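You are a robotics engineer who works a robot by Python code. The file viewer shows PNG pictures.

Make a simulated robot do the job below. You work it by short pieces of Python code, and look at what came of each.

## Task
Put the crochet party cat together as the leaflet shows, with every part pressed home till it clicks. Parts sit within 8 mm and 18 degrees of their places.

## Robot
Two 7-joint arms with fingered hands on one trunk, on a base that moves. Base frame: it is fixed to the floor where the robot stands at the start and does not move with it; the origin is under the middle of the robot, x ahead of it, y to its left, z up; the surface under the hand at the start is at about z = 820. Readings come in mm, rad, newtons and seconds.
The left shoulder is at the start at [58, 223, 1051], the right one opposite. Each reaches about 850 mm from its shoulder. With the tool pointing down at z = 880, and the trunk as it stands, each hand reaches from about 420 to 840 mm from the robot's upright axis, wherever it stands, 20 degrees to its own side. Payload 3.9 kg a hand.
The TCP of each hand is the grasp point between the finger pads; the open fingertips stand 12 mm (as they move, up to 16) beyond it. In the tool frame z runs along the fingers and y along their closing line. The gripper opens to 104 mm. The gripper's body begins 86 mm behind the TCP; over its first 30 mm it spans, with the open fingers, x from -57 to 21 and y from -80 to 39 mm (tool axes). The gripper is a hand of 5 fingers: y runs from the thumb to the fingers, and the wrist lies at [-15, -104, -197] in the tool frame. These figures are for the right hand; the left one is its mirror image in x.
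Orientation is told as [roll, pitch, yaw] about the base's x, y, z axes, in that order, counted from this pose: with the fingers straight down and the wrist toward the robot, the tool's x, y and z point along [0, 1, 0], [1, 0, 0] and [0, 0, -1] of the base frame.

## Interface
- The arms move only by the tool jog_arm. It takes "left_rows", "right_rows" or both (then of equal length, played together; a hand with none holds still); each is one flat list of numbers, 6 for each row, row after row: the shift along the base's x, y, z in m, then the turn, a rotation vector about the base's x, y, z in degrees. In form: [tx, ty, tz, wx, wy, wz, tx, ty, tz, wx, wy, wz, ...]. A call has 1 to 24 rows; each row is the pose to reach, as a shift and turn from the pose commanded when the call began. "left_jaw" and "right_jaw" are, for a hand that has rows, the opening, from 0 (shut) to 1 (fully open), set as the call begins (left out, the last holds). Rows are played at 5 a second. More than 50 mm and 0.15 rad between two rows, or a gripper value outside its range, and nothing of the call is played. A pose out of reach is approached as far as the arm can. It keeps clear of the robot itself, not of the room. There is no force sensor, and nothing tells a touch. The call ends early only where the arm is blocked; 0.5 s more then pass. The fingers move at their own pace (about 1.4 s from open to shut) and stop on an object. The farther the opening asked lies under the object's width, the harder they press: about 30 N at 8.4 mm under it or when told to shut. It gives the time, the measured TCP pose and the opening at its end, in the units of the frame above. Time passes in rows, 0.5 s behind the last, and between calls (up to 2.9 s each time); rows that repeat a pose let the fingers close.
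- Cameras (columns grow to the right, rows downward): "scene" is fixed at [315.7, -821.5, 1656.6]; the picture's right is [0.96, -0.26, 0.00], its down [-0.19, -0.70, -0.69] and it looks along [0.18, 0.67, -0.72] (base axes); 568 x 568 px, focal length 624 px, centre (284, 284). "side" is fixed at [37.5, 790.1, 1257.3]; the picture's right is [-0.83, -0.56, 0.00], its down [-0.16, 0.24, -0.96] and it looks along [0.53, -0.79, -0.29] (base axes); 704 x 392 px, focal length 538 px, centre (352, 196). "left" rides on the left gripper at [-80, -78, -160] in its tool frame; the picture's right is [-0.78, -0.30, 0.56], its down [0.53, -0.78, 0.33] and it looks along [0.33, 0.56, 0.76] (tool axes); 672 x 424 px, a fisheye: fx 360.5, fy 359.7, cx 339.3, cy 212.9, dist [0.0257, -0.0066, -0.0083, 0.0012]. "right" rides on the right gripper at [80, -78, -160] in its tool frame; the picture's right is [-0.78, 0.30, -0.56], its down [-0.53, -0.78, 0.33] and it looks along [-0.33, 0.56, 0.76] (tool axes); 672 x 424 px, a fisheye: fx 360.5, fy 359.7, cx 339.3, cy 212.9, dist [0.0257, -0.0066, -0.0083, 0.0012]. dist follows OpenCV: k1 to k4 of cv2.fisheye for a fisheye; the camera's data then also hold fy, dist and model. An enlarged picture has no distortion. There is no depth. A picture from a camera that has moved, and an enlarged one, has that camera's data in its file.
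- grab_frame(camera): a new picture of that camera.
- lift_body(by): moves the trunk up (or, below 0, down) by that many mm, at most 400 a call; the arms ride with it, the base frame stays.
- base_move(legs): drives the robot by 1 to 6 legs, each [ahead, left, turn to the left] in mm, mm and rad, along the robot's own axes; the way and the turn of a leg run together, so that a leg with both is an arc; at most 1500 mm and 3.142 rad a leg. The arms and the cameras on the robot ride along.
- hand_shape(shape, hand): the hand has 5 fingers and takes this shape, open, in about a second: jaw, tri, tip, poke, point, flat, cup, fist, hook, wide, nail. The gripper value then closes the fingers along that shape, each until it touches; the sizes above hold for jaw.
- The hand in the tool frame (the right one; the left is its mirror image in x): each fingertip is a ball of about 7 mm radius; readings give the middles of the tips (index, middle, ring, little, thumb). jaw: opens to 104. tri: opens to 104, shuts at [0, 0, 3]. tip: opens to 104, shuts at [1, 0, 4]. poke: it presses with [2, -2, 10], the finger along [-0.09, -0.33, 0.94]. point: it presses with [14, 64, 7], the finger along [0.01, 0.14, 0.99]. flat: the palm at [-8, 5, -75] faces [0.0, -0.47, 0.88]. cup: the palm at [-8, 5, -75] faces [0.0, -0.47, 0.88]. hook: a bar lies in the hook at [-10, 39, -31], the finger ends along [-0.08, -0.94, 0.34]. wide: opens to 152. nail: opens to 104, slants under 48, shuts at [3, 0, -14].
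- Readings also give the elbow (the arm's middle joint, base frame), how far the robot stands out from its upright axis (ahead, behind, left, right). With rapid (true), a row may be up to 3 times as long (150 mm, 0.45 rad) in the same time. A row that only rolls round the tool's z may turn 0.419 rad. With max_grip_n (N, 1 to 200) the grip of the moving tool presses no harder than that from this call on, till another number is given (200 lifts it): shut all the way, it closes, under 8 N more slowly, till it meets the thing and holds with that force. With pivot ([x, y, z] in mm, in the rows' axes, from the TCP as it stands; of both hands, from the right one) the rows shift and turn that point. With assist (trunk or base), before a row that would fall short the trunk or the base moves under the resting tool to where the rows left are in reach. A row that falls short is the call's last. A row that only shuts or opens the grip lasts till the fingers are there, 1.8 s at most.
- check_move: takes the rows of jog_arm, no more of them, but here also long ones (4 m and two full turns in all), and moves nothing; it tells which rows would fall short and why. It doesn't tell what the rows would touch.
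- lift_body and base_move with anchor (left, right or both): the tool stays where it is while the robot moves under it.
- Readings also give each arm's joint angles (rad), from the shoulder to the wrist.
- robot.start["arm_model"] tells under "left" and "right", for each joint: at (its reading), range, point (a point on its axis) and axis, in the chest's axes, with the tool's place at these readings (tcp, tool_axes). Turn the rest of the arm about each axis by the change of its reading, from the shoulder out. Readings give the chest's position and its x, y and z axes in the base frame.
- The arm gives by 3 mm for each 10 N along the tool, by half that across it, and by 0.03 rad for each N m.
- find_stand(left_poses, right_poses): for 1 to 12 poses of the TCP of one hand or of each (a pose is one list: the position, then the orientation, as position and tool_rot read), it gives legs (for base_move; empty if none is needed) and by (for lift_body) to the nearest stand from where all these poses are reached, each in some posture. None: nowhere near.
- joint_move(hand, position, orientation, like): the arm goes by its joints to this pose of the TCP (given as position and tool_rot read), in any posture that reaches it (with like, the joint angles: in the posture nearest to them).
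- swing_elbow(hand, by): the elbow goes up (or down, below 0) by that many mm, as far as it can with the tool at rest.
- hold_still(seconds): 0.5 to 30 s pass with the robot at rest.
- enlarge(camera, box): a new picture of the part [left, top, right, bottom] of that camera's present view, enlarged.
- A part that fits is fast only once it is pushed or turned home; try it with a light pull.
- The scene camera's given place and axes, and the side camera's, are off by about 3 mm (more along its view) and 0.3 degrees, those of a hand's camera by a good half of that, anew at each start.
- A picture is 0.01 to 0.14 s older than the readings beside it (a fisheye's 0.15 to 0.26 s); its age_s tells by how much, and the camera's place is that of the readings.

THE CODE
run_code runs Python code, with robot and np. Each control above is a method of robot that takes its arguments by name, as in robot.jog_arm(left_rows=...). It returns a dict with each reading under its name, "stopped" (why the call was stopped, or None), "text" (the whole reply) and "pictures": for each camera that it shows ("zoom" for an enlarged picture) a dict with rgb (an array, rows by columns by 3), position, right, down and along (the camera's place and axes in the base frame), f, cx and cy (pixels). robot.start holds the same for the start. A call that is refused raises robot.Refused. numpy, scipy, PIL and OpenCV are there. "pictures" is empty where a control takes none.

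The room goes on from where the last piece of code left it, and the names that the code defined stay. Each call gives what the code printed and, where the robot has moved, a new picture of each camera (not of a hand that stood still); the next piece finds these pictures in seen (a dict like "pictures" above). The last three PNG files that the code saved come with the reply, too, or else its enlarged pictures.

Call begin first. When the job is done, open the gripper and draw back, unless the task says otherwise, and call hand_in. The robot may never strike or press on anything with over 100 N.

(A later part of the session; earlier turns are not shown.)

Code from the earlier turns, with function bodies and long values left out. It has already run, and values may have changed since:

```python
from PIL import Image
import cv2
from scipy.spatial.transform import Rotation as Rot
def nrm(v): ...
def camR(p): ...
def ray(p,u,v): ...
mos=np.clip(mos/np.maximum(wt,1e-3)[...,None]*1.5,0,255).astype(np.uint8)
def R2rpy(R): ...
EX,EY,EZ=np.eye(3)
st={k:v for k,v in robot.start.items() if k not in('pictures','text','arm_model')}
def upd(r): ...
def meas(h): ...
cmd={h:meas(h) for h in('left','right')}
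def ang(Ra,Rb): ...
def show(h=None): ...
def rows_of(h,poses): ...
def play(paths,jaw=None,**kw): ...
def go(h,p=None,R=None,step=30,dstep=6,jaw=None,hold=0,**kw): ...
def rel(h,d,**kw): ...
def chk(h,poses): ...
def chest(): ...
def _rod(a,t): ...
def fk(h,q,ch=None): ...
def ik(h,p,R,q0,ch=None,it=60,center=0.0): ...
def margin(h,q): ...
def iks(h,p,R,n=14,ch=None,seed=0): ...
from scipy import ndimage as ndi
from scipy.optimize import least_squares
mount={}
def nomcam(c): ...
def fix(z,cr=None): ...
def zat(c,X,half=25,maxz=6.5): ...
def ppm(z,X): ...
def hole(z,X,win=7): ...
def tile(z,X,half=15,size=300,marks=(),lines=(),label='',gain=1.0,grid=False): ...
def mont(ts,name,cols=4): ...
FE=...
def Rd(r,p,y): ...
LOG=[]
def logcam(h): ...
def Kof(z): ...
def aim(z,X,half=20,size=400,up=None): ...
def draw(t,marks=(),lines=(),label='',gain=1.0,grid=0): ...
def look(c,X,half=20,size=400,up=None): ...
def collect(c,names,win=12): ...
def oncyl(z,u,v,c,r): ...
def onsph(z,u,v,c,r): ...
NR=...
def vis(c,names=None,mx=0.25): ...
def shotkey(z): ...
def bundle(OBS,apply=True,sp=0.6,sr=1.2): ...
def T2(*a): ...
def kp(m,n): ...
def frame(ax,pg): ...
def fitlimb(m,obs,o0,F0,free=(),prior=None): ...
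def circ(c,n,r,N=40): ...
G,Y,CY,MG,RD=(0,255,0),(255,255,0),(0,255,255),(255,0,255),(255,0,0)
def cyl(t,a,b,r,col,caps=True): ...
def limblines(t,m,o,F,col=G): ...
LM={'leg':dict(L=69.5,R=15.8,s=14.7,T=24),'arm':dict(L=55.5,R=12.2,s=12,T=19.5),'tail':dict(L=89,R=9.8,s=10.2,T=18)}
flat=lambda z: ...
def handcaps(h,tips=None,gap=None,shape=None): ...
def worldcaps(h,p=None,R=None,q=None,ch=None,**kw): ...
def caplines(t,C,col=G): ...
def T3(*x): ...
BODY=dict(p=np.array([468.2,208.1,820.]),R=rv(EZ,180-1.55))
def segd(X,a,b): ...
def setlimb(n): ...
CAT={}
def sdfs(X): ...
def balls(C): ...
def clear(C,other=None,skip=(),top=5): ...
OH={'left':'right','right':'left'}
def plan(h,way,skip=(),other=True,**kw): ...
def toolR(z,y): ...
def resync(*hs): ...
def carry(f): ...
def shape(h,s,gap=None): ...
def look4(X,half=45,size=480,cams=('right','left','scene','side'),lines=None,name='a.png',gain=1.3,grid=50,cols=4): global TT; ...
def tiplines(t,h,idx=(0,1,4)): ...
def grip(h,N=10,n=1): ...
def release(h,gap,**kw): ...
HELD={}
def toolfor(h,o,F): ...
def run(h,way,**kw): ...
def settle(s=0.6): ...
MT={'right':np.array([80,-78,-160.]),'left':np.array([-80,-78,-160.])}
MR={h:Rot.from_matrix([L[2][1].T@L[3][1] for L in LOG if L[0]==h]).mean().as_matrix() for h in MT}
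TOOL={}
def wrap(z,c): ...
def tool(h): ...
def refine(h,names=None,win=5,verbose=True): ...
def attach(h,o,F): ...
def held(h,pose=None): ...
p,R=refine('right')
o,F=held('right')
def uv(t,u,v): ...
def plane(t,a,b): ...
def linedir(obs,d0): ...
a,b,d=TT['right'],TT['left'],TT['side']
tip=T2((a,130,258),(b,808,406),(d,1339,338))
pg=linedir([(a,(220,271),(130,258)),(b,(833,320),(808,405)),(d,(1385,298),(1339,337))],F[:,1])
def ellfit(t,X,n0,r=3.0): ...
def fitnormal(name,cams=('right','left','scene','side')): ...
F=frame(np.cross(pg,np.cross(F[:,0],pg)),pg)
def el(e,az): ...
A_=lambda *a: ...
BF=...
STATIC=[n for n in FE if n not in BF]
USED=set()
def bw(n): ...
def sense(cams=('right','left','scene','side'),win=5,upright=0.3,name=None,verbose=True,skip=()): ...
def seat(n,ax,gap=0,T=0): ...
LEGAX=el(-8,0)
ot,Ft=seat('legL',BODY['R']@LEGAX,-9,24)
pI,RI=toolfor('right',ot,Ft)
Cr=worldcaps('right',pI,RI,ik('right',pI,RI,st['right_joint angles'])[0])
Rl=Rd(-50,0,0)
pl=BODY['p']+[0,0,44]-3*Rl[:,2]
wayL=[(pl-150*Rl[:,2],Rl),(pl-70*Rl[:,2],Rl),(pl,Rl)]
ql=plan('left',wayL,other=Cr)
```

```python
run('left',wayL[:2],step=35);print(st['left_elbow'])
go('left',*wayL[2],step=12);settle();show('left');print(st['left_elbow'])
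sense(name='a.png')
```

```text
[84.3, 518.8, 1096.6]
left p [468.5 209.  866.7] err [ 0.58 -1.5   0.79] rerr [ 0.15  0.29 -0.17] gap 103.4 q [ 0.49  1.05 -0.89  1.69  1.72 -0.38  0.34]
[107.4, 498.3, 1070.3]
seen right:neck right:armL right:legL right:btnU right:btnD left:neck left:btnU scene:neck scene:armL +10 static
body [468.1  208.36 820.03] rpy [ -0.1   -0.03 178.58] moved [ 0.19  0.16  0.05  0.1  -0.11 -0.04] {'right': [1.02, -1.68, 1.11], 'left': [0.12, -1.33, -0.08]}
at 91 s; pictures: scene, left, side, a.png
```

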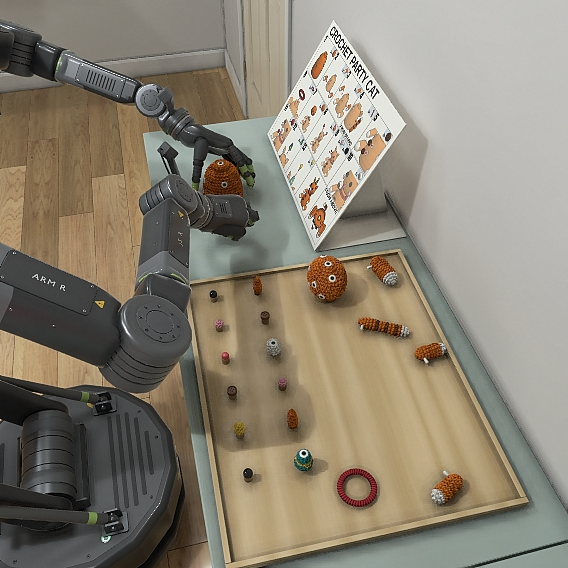

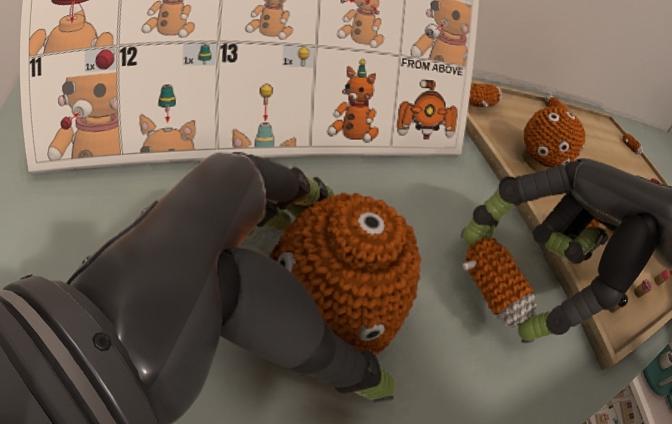

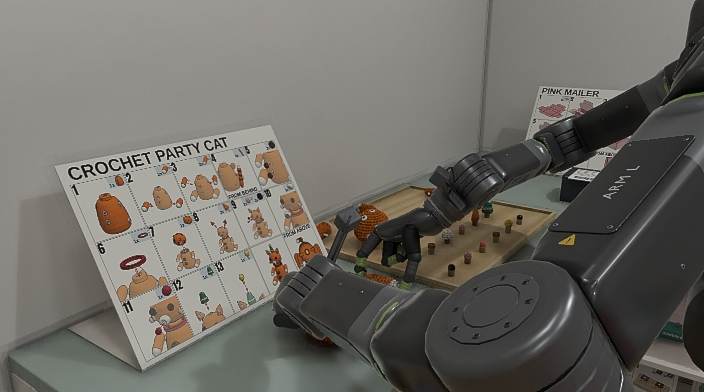

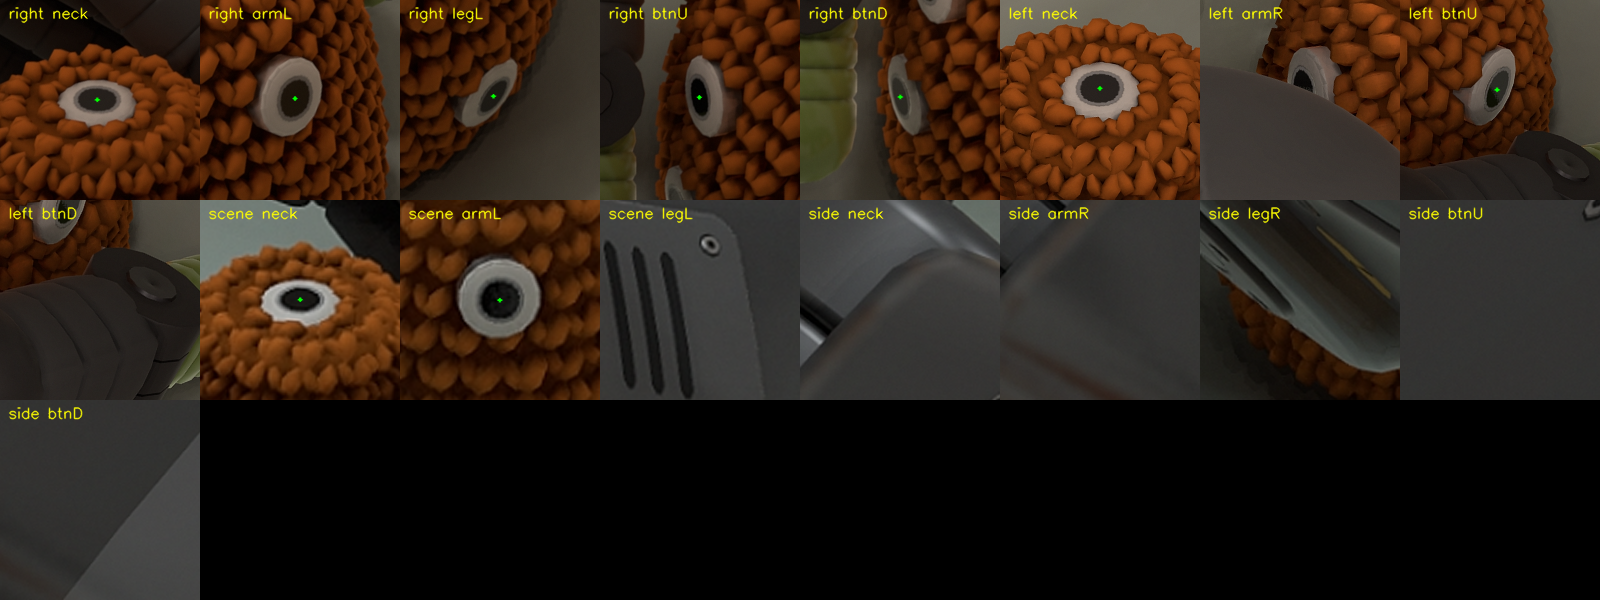

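```python
rel('left',[0,1,0]);grip('left',6);grip('left',25);settle();show('left')
sense(cams=('right','left','scene'),upright=2,name='a.png',win=7)
```

```text
left gap 78.0 [[-5.7, 43.8, 4.1], [10.9, 46.4, 3.4], [26.8, 43.7, 0.1], [41.8, 42.9, -12.3], [-0.6, -46.9, 3.0]]
left gap 74.5 [[-5.7, 43.8, 4.1], [10.9, 46.4, 3.4], [27.6, 43.6, 0.2], [42.2, 41.9, -12.2], [-1.3, -45.2, 3.5]]
left p [467.4 209.4 867.9] err [-0.52 -2.1   1.99] rerr [ 0.15  0.17 -0.17] gap 74.6 q [ 0.48  1.05 -0.89  1.69  1.73 -0.38  0.33]
seen right:neck right:armL right:legL right:btnU left:neck left:armR left:btnU scene:neck scene:armL +9 static
body [468.6  208.02 820.15] rpy [ -0.23  -0.15 179.71] moved [ 0.49 -0.34  0.12  0.13  0.11  1.13] {'right': [0.96, -1.86, 1.09], 'left': [-0.36, -1.18, 0.18]}
at 96 s; pictures: scene, left, side, a.png
```

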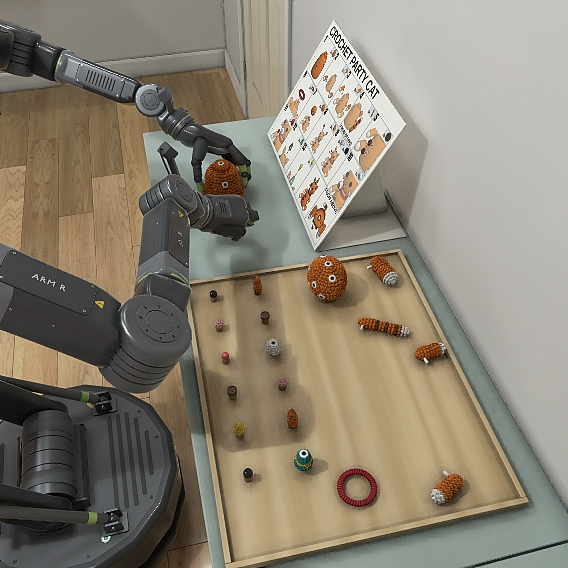

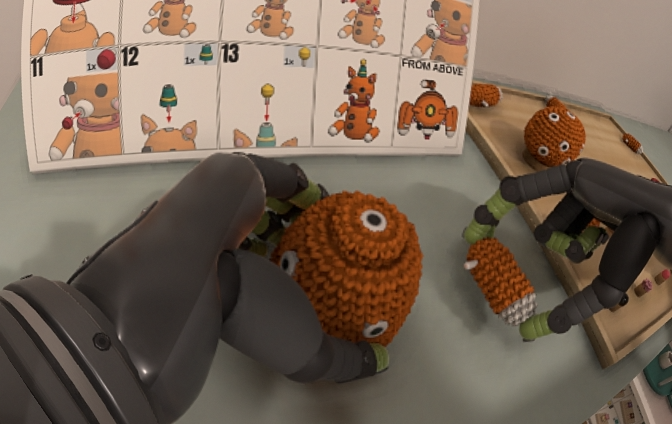

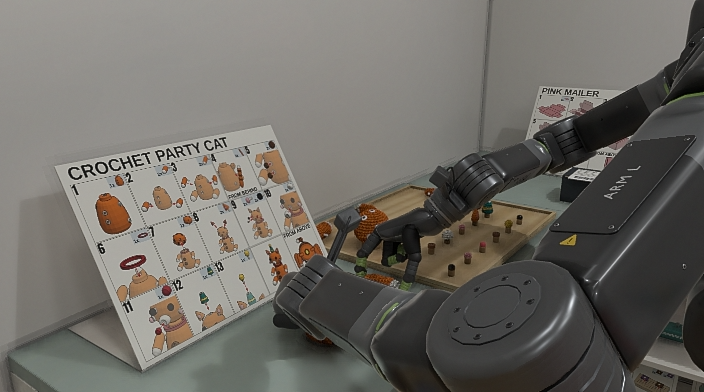

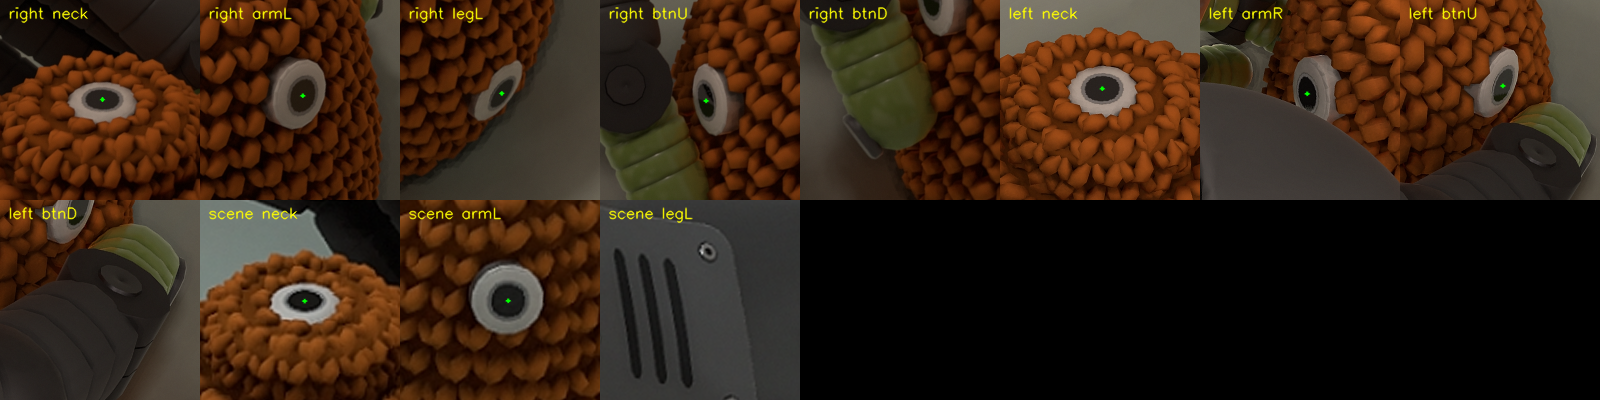

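```python
def goto_true(h,p,R,**kw):
    pt,Rt=tool(h);pc,Rc=cmd[h]
    go(h,pc+(p-pt),R@Rt.T@Rc,**kw)
def pegerr(h,n,T):
    o,F=held(h);s,nn=bw(n);tip=o+T*F[:,1];d=tip-s;lat=d-(d@nn)*nn
    print('gap %.2f lateral'%(d@nn),lat,'angle %.1f'%np.degrees(np.arccos(np.clip(-F[:,1]@nn,-1,1))),'ax in body',BODY['R'].T@F[:,0])
    return d@nn,lat
def socklines(t,n):
    s,nn=bw(n);return [(circ(s,nn,6),Y),(circ(s,nn,3),Y),(np.array([s,s+nn*12]),Y)]
def pegl(t,h,T,R0_=8):
    o,F=held(h);return cyl(t,o+F[:,1]*(T-R0_),o+F[:,1]*T,2.5,CY)
goto_true('right',*toolfor('right',*seat('legL',BODY['R']@LEGAX,10,24)),step=15,dstep=3);settle()
sense(cams=('right','left','scene'),upright=2);pegerr('right','legL',24)
goto_true('right',*toolfor('right',*seat('legL',BODY['R']@LEGAX,4,24)),step=4);settle()
sense(cams=('right','left','scene'),upright=2);pegerr('right','legL',24)
look4(bw('legL')[0]+bw('legL')[1]*5,20,500,cams=('right','scene'),lines=lambda t:socklines(t,'legL')+pegl(t,'right',24),gain=1.8);
```

```text
seen right:neck right:armL right:btnU left:neck left:armR left:btnU scene:neck scene:armL +10 static
body [468.43 208.1  820.21] rpy [ -0.19  -0.22 179.62] moved [-0.16  0.08  0.06 -0.04  0.08 -0.09] {'right': [1.76, -0.91, 1.59], 'left': [-0.49, -1.03, 0.4]}
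gap 9.12 lateral [ 0.97 -0.01  0.41] angle 0.2 ax in body [ 0.99  0.   -0.14]
seen right:neck right:armL right:btnU left:neck left:armR left:btnU scene:neck scene:armL +10 static
body [468.51 208.08 820.22] rpy [ -0.17  -0.17 179.5 ] moved [ 0.07 -0.02  0.   -0.02 -0.06 -0.12] {'right': [0.05, -1.77, 0.84], 'left': [-0.39, -1.12, 0.44]}
gap 4.81 lateral [-1.7   0.02 -0.7 ] angle 0.3 ax in body [ 0.99  0.   -0.14]
at 99 s; pictures: scene, right, side, z.png, a.png
```

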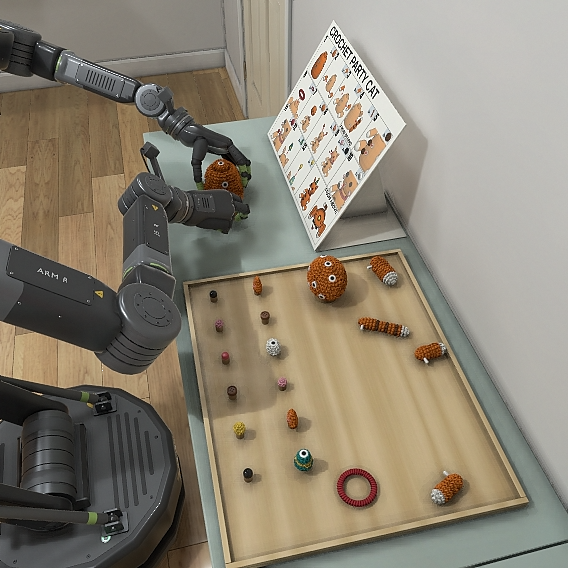

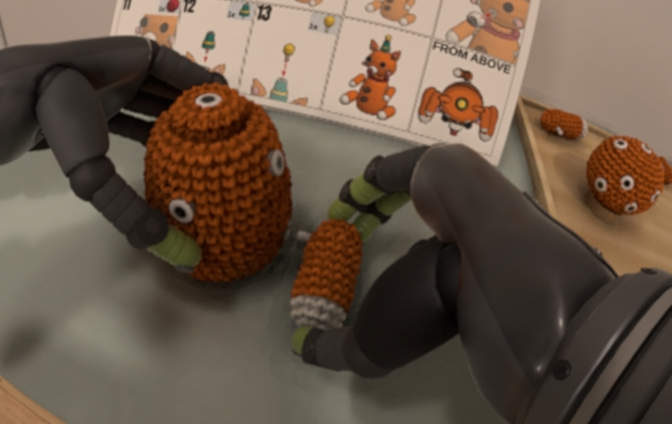

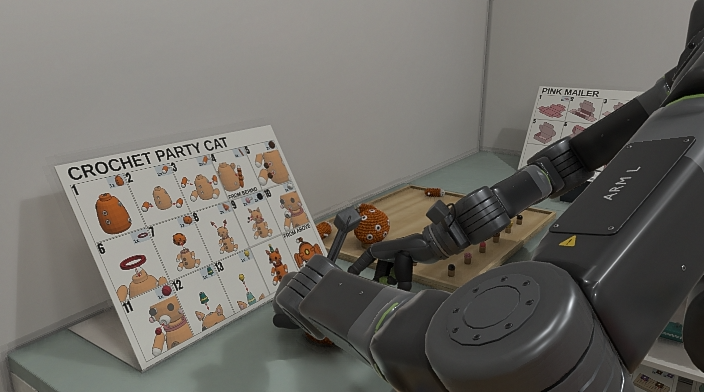

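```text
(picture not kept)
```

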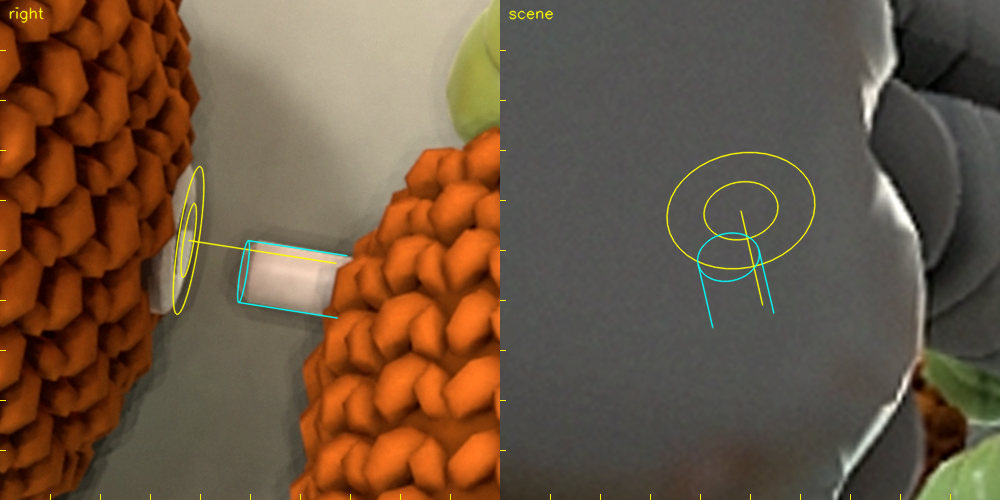

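```python
def q1(d):
    p0=tool('right')[0];rel('right',d);settle(0.5);sense(cams=('right','scene'),upright=2,verbose=False)
    print('cmd',np.array(d),'got',tool('right')[0]-p0,'true-cmd',tool('right')[0]-cmd['right'][0],'meas-cmd',meas('right')[0]-cmd['right'][0])
for d in [(0,0,0),(0,0,0),(0.5,0,0),(0.5,0,0),(0.5,0,0),(0,0,0.5),(0,-2,0),(0,1,0),(0,1,0),(0,0.5,0)]: q1(d)
pegerr('right','legL',24)
```

```text
cmd [0 0 0] got [ 0.09 -0.1  -0.01] true-cmd [ 0.14 -1.86  0.84] meas-cmd [-0.05  0.6   0.17]
cmd [0 0 0] got [-0.05  0.05  0.  ] true-cmd [ 0.09 -1.81  0.84] meas-cmd [-0.15  0.7   0.17]
cmd [0.5 0.  0. ] got [0.58 0.81 0.11] true-cmd [ 0.17 -1.    0.95] meas-cmd [-0.65  0.9   0.47]
cmd [0.5 0.  0. ] got [ 1.32 -0.2  -0.12] true-cmd [ 0.99 -1.2   0.83] meas-cmd [ 1.45 -0.5   0.07]
cmd [0.5 0.  0. ] got [-0.07 -0.03 -0.03] true-cmd [ 0.42 -1.23  0.81] meas-cmd [ 0.85 -0.5   0.07]
cmd [0.  0.  0.5] got [-0.1  -1.27  1.05] true-cmd [ 0.32 -2.5   1.36] meas-cmd [-0.05  0.2   0.17]
cmd [ 0 -2  0] got [ 0.07 -1.26  0.02] true-cmd [ 0.39 -1.76  1.38] meas-cmd [-0.95  0.6   0.57]
cmd [0 1 0] got [-0.05 -0.01 -0.03] true-cmd [ 0.34 -2.77  1.35] meas-cmd [-0.95 -0.4   0.57]
cmd [0 1 0] got [-0.48  1.2  -0.07] true-cmd [-0.13 -2.56  1.28] meas-cmd [-1.75 -1.4   1.27]
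cmd [0.  0.5 0. ] got [ 0.53  1.01 -0.06] true-cmd [ 0.4  -2.05  1.22] meas-cmd [-0.15 -0.6   0.27]
gap 5.05 lateral [ 0.27 -0.    0.41] angle 0.3 ax in body [ 0.99  0.   -0.14]
at 109 s; pictures: scene, side, z.png
```

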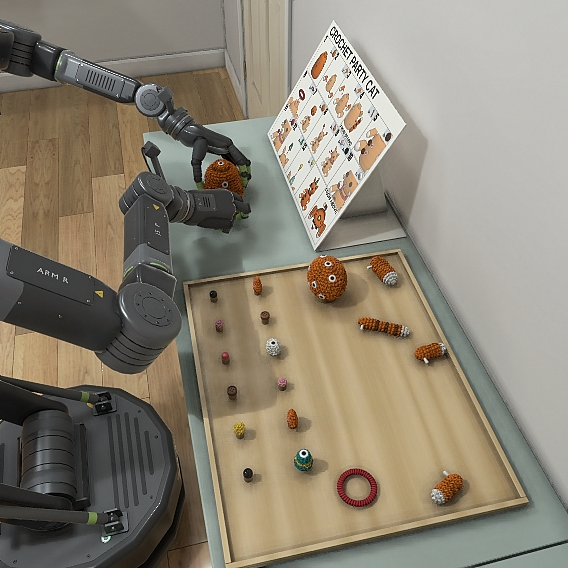

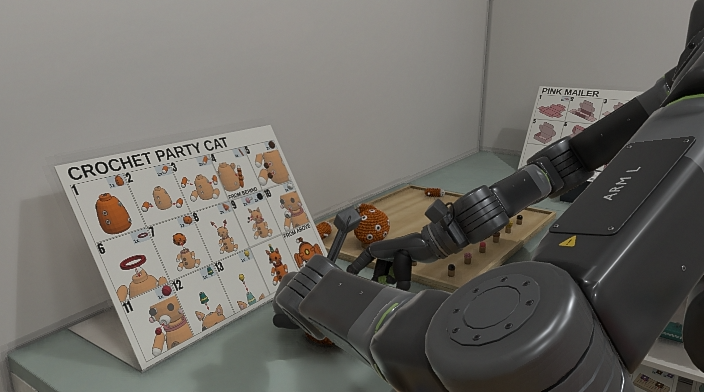

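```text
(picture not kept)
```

```python
def step_in(h,n,T,d,ts=None,cams=None,half=18,lat=(0,0,0),gain=1.8,up=2):
    s,nn=bw(n);rel(h,-nn*d+np.array(lat),step=2);settle(0.5)
    sense(cams=cams or (h,OH[h],'scene'),upright=up,verbose=False,skip=(n,));g,l=pegerr(h,n,T)
    print('   true-cmd',tool(h)[0]-cmd[h][0],'other',tool(OH[h])[0]-cmd[OH[h]][0],'body',BODY['p'])
    if ts is not None:
        t=look(h,bw(n)[0]+bw(n)[1]*4,half,330,EZ);ts.append(draw(t,lines=socklines(t,n)+pegl(t,h,T),gain=gain,label='%.1f'%g))
    return g
ts=[]
step_in('right','legL',24,3,ts,lat=(-0.2,0,-0.3))
for i in range(4): step_in('right','legL',24,2,ts)
mont(ts,'a.png',5)
```

```text
gap 1.34 lateral [ 0.11 -0.    0.2 ] angle 0.5 ax in body [ 0.99  0.01 -0.14]
   true-cmd [ 0.37 -1.66  1.51] other [-0.41 -1.04  0.38] body [468.39 208.24 820.17]
gap -0.52 lateral [-0.09  0.    0.04] angle 0.4 ax in body [ 0.99  0.01 -0.14]
   true-cmd [ 0.2  -1.79  1.37] other [-0.4  -1.07  0.38] body [468.42 208.26 820.21]
gap -2.50 lateral [-0.18  0.   -0.16] angle 0.4 ax in body [ 0.99  0.01 -0.14]
   true-cmd [ 0.1  -1.75  1.16] other [-0.43 -1.04  0.38] body [468.37 208.33 820.2 ]
gap -3.73 lateral [-0.41  0.01 -0.22] angle 0.4 ax in body [ 0.99  0.01 -0.14]
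   true-cmd [-0.16 -2.47  1.1 ] other [-0.4  -1.03  0.36] body [468.41 208.35 820.18]
gap -6.68 lateral [-0.49  0.01 -0.17] angle 0.4 ax in body [ 0.99  0.01 -0.14]
   true-cmd [-0.19 -1.38  1.13] other [-0.39 -0.96  0.4 ] body [468.51 208.5  820.21]
at 114 s; pictures: scene, right, side, z.png, a.png
```

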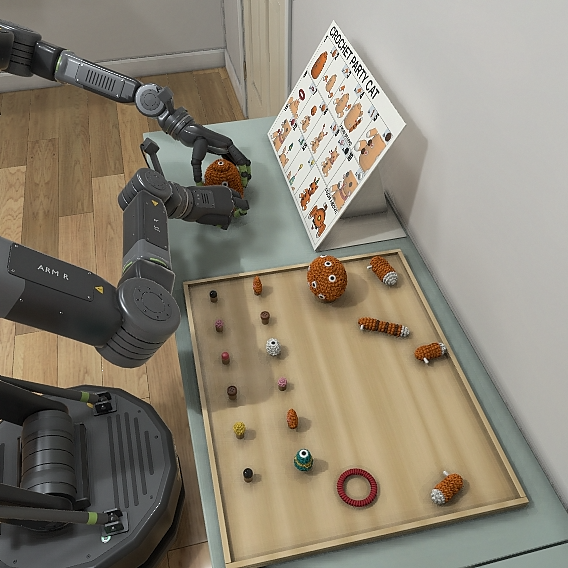

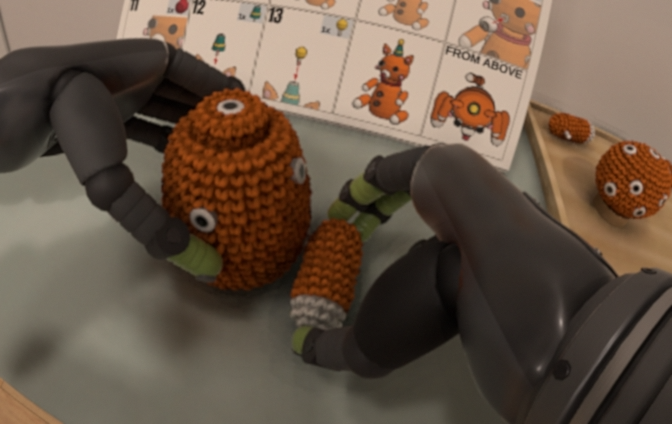

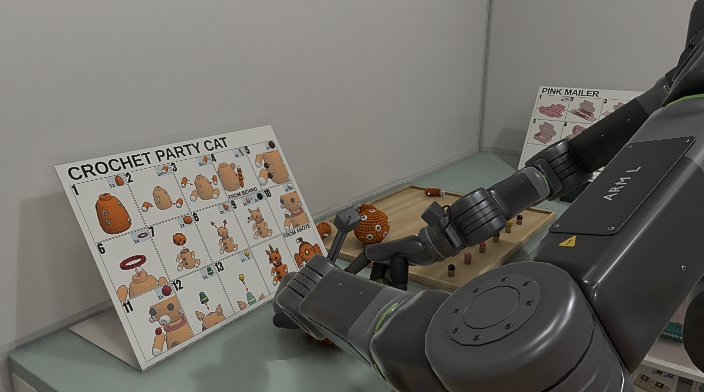

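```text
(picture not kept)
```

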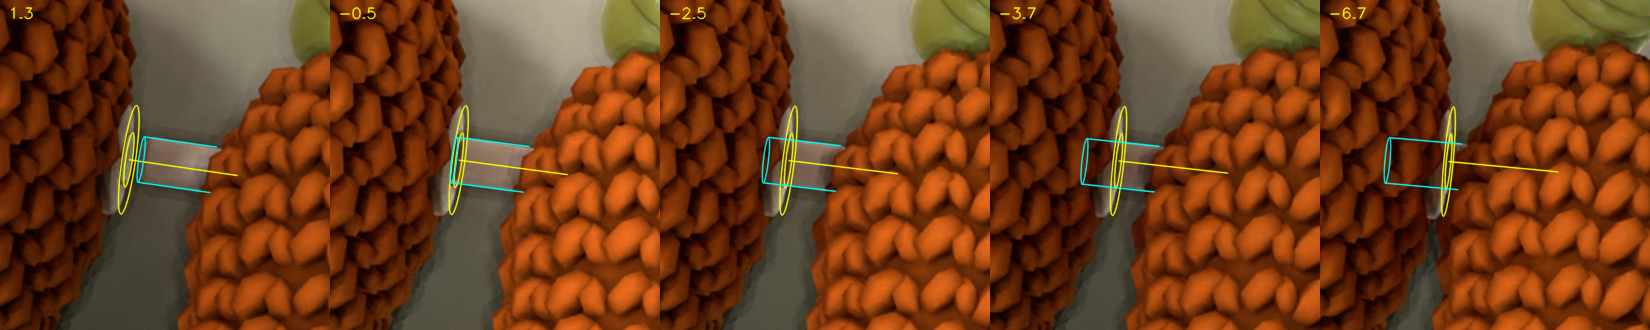

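```python
ts=[]
for i in range(5):
    step_in('right','legL',24,1.5,ts);print('   ',st['right_fingertips'][0],st['right_fingertips'][1],st['right_fingertips'][4],st['text'].count('click'))
    if (tool('right')[0]-cmd['right'][0])[1]<-4.2: break
mont(ts,'a.png',5)
```

```text
gap -6.56 lateral [-0.42  0.01 -0.17] angle 0.5 ax in body [ 0.99  0.01 -0.14]
   true-cmd [-0.21 -2.96  1.1 ] other [-0.39 -0.95  0.4 ] body [468.44 208.56 820.21]
    [8.5, 38.9, 3.5] [-7.2, 37.3, 4.0] [-0.1, -36.9, 3.0] 0
gap -8.72 lateral [-0.53  0.01  0.29] angle 0.6 ax in body [ 0.99  0.01 -0.13]
   true-cmd [-0.06 -2.07  1.68] other [-0.34 -0.87  0.6 ] body [468.82 208.86 820.37]
    [8.5, 38.9, 3.5] [-7.2, 37.3, 4.0] [-0.1, -36.9, 3.0] 0
gap -8.78 lateral [-0.21  0.    0.02] angle 0.6 ax in body [ 0.99  0.01 -0.13]
   true-cmd [ 0.21 -2.98  1.31] other [-0.37 -0.59  0.88] body [468.84 209.49 820.47]
    [8.5, 38.9, 3.5] [-7.2, 37.3, 4.0] [-0.1, -36.9, 3.0] 0
gap -9.61 lateral [ 0.65 -0.01 -0.08] angle 0.8 ax in body [ 0.99  0.01 -0.14]
   true-cmd [ 0.04 -4.04  1.26] other [-0.44 -0.57  0.57] body [468.04 208.9  820.24]
    [8.3, 38.8, 3.7] [-7.2, 37.3, 4.0] [-0.7, -37.0, 2.8] 0
gap -9.67 lateral [ 0.51 -0.01  0.01] angle 0.9 ax in body [ 0.99  0.01 -0.14]
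   true-cmd [ 0.14 -4.76  1.33] other [-0.24 -0.05  0.55] body [468.33 209.59 820.19]
    [8.3, 38.8, 3.7] [-7.2, 37.3, 4.0] [-0.7, -37.0, 2.8] 0
at 119 s; pictures: scene, right, side, z.png, a.png
```

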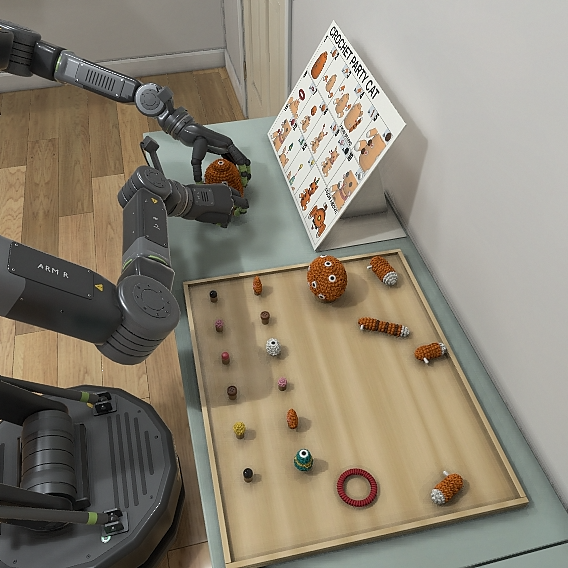

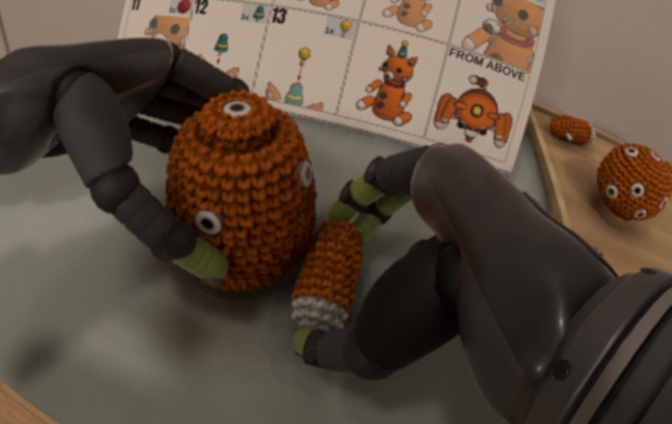

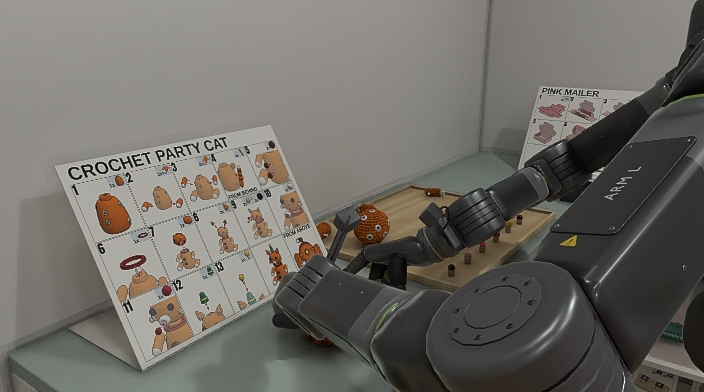

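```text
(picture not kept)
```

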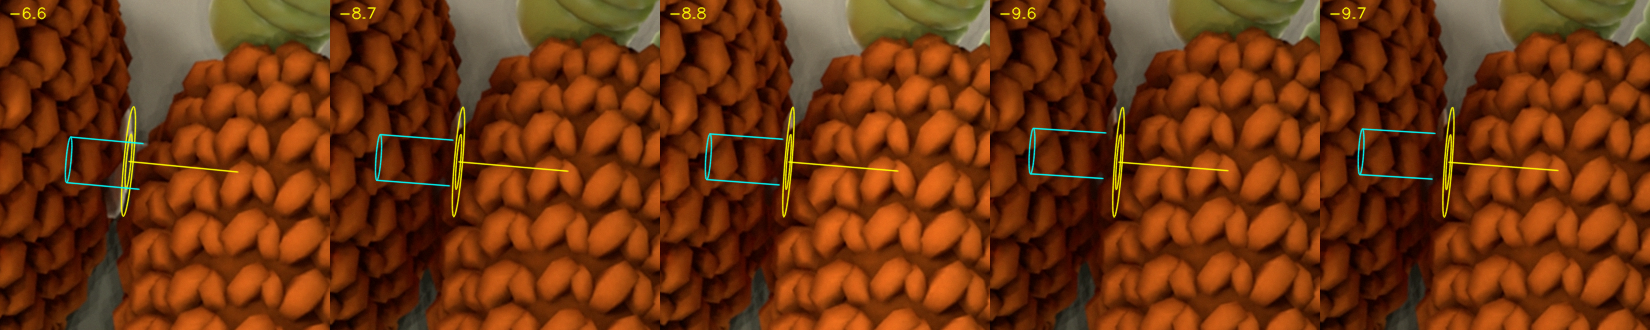

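```python
ts=[]
step_in('right','legL',24,1.5,ts)
step_in('right','legL',24,-4,ts)
step_in('right','legL',24,-2.5,ts)
step_in('right','legL',24,-2,ts)
step_in('right','legL',24,-1.5,ts)
mont(ts,'a.png',5)
```

```text
gap -9.87 lateral [ 0.9  -0.02 -0.32] angle 1.0 ax in body [ 0.99  0.01 -0.14]
   true-cmd [ 0.71 -5.22  0.93] other [0.06 0.53 0.7 ] body [468.62 210.57 820.38]
gap -9.23 lateral [ 0.12 -0.   -0.05] angle 1.4 ax in body [ 0.99  0.02 -0.14]
   true-cmd [ 0.2  -2.11  1.18] other [0.29 0.45 0.47] body [468.84 210.39 820.33]
gap -8.54 lateral [-0.51  0.02 -0.29] angle 1.4 ax in body [ 0.99  0.02 -0.14]
   true-cmd [-0.34 -1.33  1.08] other [-0.02 -0.64  0.42] body [468.69 209.56 820.74]
gap -8.21 lateral [-0.47  0.01  0.02] angle 0.9 ax in body [ 0.99  0.02 -0.14]
   true-cmd [-0.58 -0.76  1.38] other [-0.38 -1.2   0.07] body [468.16 208.31 820.41]
gap -8.15 lateral [-0.5   0.    0.15] angle 0.6 ax in body [ 0.99  0.01 -0.14]
   true-cmd [-0.48 -0.21  1.65] other [-0.44 -1.55 -0.01] body [467.95 207.37 820.37]
at 125 s; pictures: scene, right, side, z.png, a.png
```

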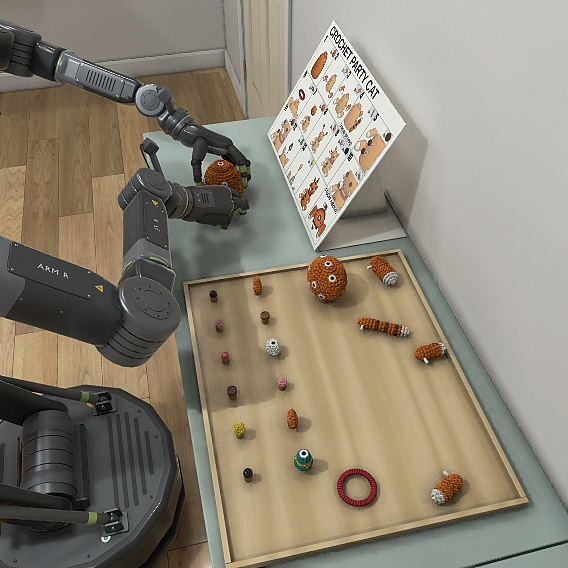

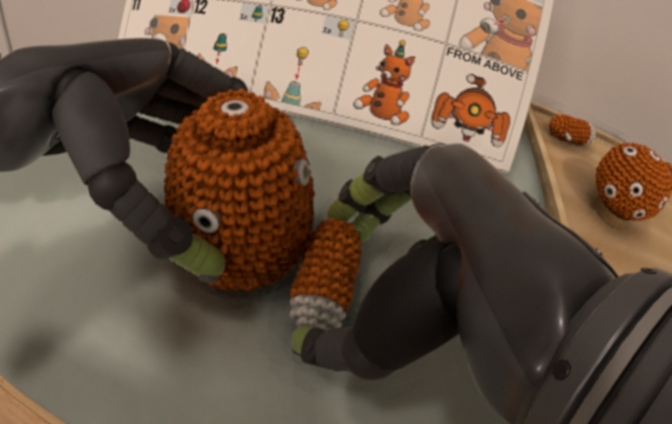

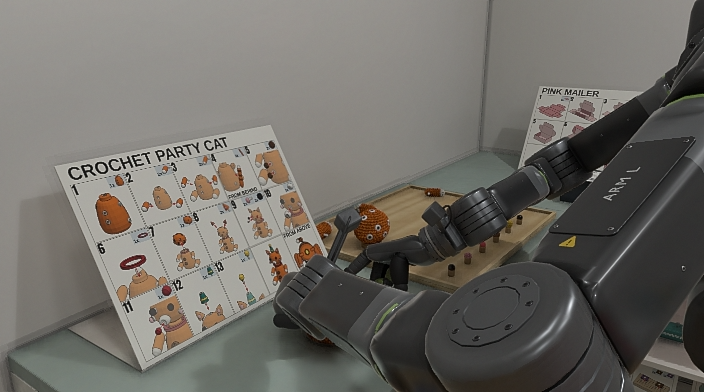

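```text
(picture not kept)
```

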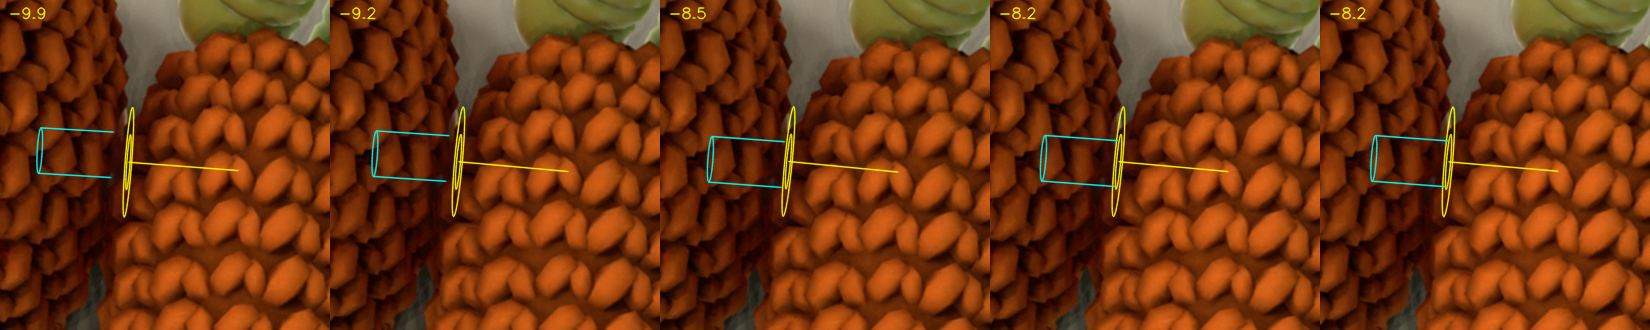

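```python
rel('right',-bw('legL')[1]*2.5,step=2);release('right',84)
def back(h,d,**kw): rel(h,-cmd[h][1][:,2]*d,**kw)
back('right',60,step=12);USED.add('legL')
def catlimb(name,n,m,ax,depth=9):
    s,nn=BF[n];ax=nrm(ax-(ax@nn)*nn);o=s+nn*(m['T']-depth);F=frame(ax,-nn)
    CAT[name]=[(o+F@kp(m,'A'),o+F@kp(m,'B'),m['R'])];CATP[name]=(m,o,F)
CATP={}
catlimb('legL','legL',LM['leg'],LEGAX)
def catlines(t,names=None):
    L=[]
    for k,(mm,o,F) in CATP.items():
        if names is None or k in names: L+=limblines(t,mm,BODY['p']+BODY['R']@o,BODY['R']@F)[:4]
    return L
go('right',[470,-30,1000],Rd(10,0,0));settle();sense(cams=('right','left','scene'),upright=2)
look4(BODY['p']+BODY['R']@[20,55,25],55,500,cams=('right','scene','left'),lines=catlines);
```

```text
seen right:neck right:armL right:btnU left:neck left:armR left:btnU +10 static
body [468.24 207.1  820.28] rpy [  0.31   0.04 178.98] moved [ 0.29 -0.27 -0.09 -0.71 -0.2  -0.4 ] {'right': [-0.67, -0.34, 0.31], 'left': [-0.09, -1.3, -0.08]}
at 131 s; pictures: scene, right, side, z.png, a.png
```

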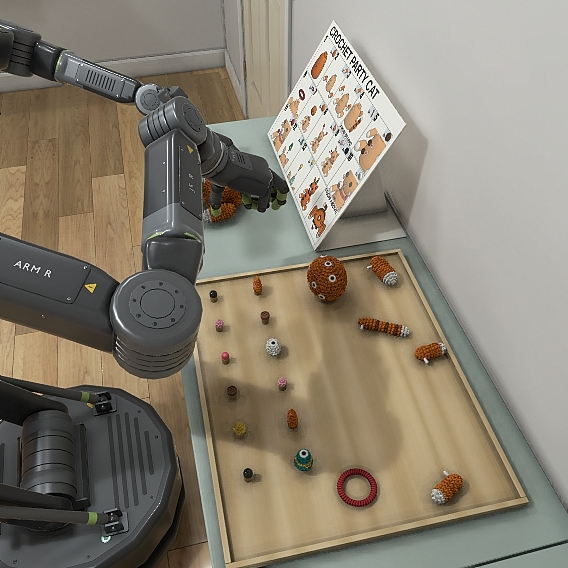

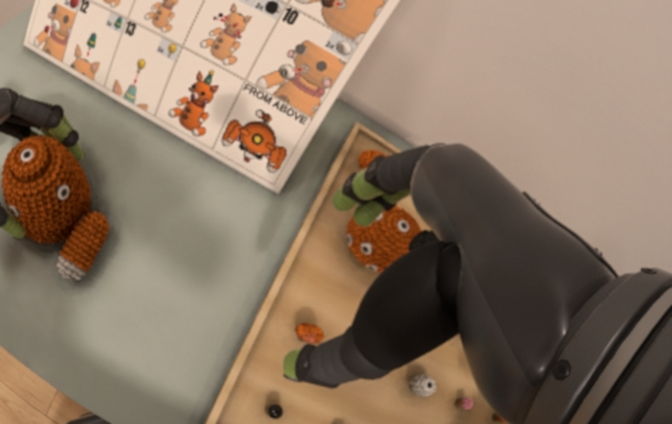

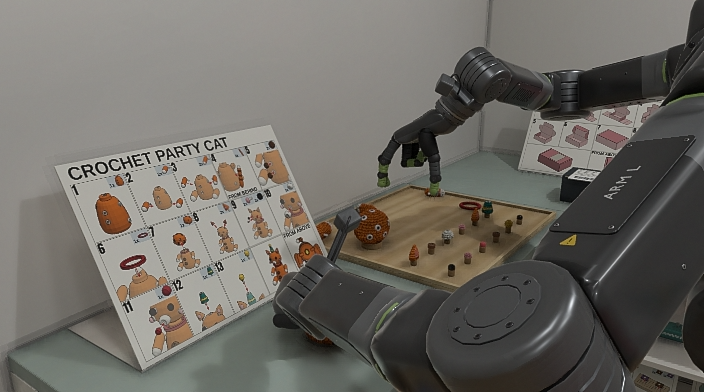

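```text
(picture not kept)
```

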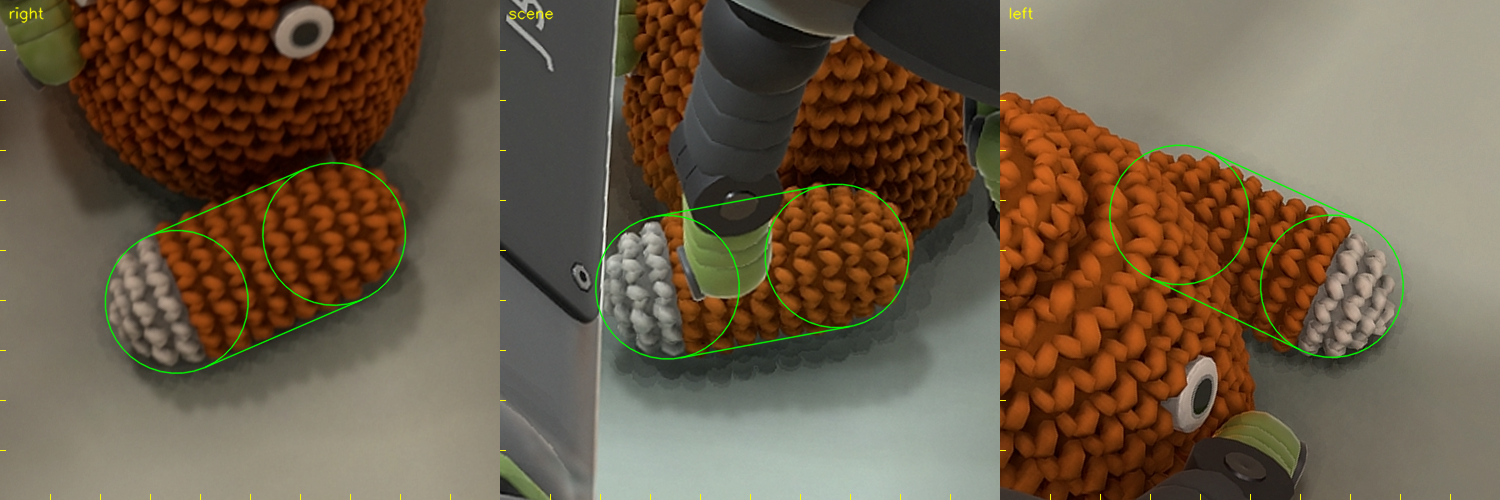

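```python
def lproj(c,X,ctr):
    az,e,s,u0,v0,k=c;d=el(e,az);r=nrm(np.cross(EZ,d));up=np.cross(d,r);Y=np.atleast_2d(X)-ctr
    w=1/(1-k*(Y@d)/1000);return np.stack([u0+s*(Y@r)*w,v0-s*(Y@up)*w],1)
def limbpt(n,m,th,a,out=0):
    s,nn=BF[n];up=nrm(EZ-nn*nn[2]);ax=np.cos(np.radians(th))*EX-np.sin(np.radians(th))*up
    return s+nn*(m['T']-9+out)+ax*a
# panel 1 and panel 3 together (same viewing direction)
P1=[('neck',473,300),('btnU',361,587),('btnD',348,742),('armL',668,507),('legL',709,813)]
P3=[('neck',516,375),('btnU',434,586),('btnD',425,699),('armL',657,526)]
def res(x):
    az,e,k=x[:3];r=[]
    for n,u,v in P1: r+=list(lproj([az,e,*x[3:6],k*6.3/x[3]*x[3]/6.3],BF[n][0],A_(0,0,50))[0]-[u,v])
    c3=[az,e,*x[6:9],k*x[6]/x[3]]
    for n,u,v in P3: r+=list(lproj(c3,BF[n][0],A_(10,0,50))[0]-[u,v])
    for n,u,v in[('legL',660,858),('legR',172,779)]: r+=list(lproj(c3,limbpt(n,LM['leg'],x[9],53),A_(10,0,50))[0]-[u,v])
    for n,u,v,out in[('armL',802,607,x[11]),('armR',92,497,x[11])]: r+=list(lproj(c3,limbpt(n,LM['arm'],x[10],41.5,out),A_(10,0,50))[0]-[u,v])
    r+=list(lproj(c3,BF['armR'][0]+BF['armR'][1]*(x[11]-9),A_(10,0,50))[0]-[264,419])
    cf=[az,e,*x[12:15],k*x[12]/x[3]];ctr=A_(5,0,105)
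    for X,u,v in[(BF['btnU'][0]+BF['btnU'][1]*7,420,703),(BF['btnD'][0]+BF['btnD'][1]*7,412,800),(limbpt('legL',LM['leg'],x[9],53),615,932),(limbpt('legR',LM['leg'],x[9],53),208,868),(limbpt('armL',LM['arm'],x[10],41.5),627,745),(limbpt('armR',LM['arm'],x[10],41.5),257,688)]:
        r+=list(lproj(cf,X,ctr)[0]-[u,v])
    return np.array(r)
s=least_squares(res,[29,20,1,6.3,473,600,4.6,500,620,8,35,35,3.9,490,550]);print(s.x,np.abs(s.fun).max(),s.fun.round(0))
az,e,k=s.x[:3]
# from behind
P4=[('neck',1163,249),('armL',993,435),('legL',955,710)]
def res4(x):
    c=[x[0],e,x[1],x[2],x[3],k*x[1]/s.x[3]];ctr=A_(-30,0,50);r=[]
    for n,u,v in P4: r+=list(lproj(c,BF[n][0],ctr)[0]-[u,v])
    S=A_(-42.9,0,x[4]);r+=list(lproj(c,S,ctr)[0]-[1273,720])
    ax=A_(0,-np.sin(np.radians(x[5])),np.cos(np.radians(x[5])));o=S-EX*x[6]
    r+=list(lproj(c,o+ax*77,ctr)[0]-[1522,365]);r+=list(lproj(c,o-ax*9,ctr)[0]-[1388,832])
    return np.array(r)
s4=least_squares(res4,[150,5.5,1300,580,22,15,40]);print(s4.x,s4.fun.round(0))
```

```text
[ 26.34  17.93   0.62   6.32 467.48 612.67   4.6  494.83 614.04   8.78  26.73  36.2    3.94 492.92 510.89] 9.502015110458046 [ -6.   3.  -1.   3.   0.   3.   3.  -3.   3.  -6.  -1.   3.   4.  -1.   5.  -3.   5.  -3. -10.   1.  -2.   2.   0.  -2.  -5.   1.   3.   3.   4.
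  -2.   4.  -1.   1.   2.  -1.  -4.  -5.   4.  -3.   1.]
[ 150.75    5.64 1245.19  573.25   26.68   18.02   42.27] [-0.  7. -5.  0. -2. -7.  8. -2.  0. -2. -1.  4.]
at 131 s; pictures: none, as the robot has not moved
```

```python
A0=np.array(Image.fromarray(mos).crop((1420,1170,2360,1690)).resize((1880,1040),Image.LANCZOS))
cf=[az,e,*s.x[12:15],k*s.x[12]/s.x[3]]
for th,col in[(27,(0,160,0)),(37,(0,0,255))]:
    for n in('armL','armR'):
        for a,r in[(0,11),(30,11),(41.5,2.5)]:
            X=limbpt(n,LM['arm'],th,a);p=lproj(cf,X,A_(5,0,105))[0];cv2.circle(A0,(int(p[0]),int(p[1])),int(r*cf[2]),col,1,cv2.LINE_AA)
            w=1/(1-0.6*(X[2]-24)/1000)*5.79;cv2.circle(A0,(int(1390+X[1]*w),int(578+X[0]*w)),int(r*w),col,1,cv2.LINE_AA)
Image.fromarray(np.hstack([A0[480:980,150:790],A0[440:940,960:1820]])).save('a.png')
```

```text
at 131 s; pictures: a.png
```

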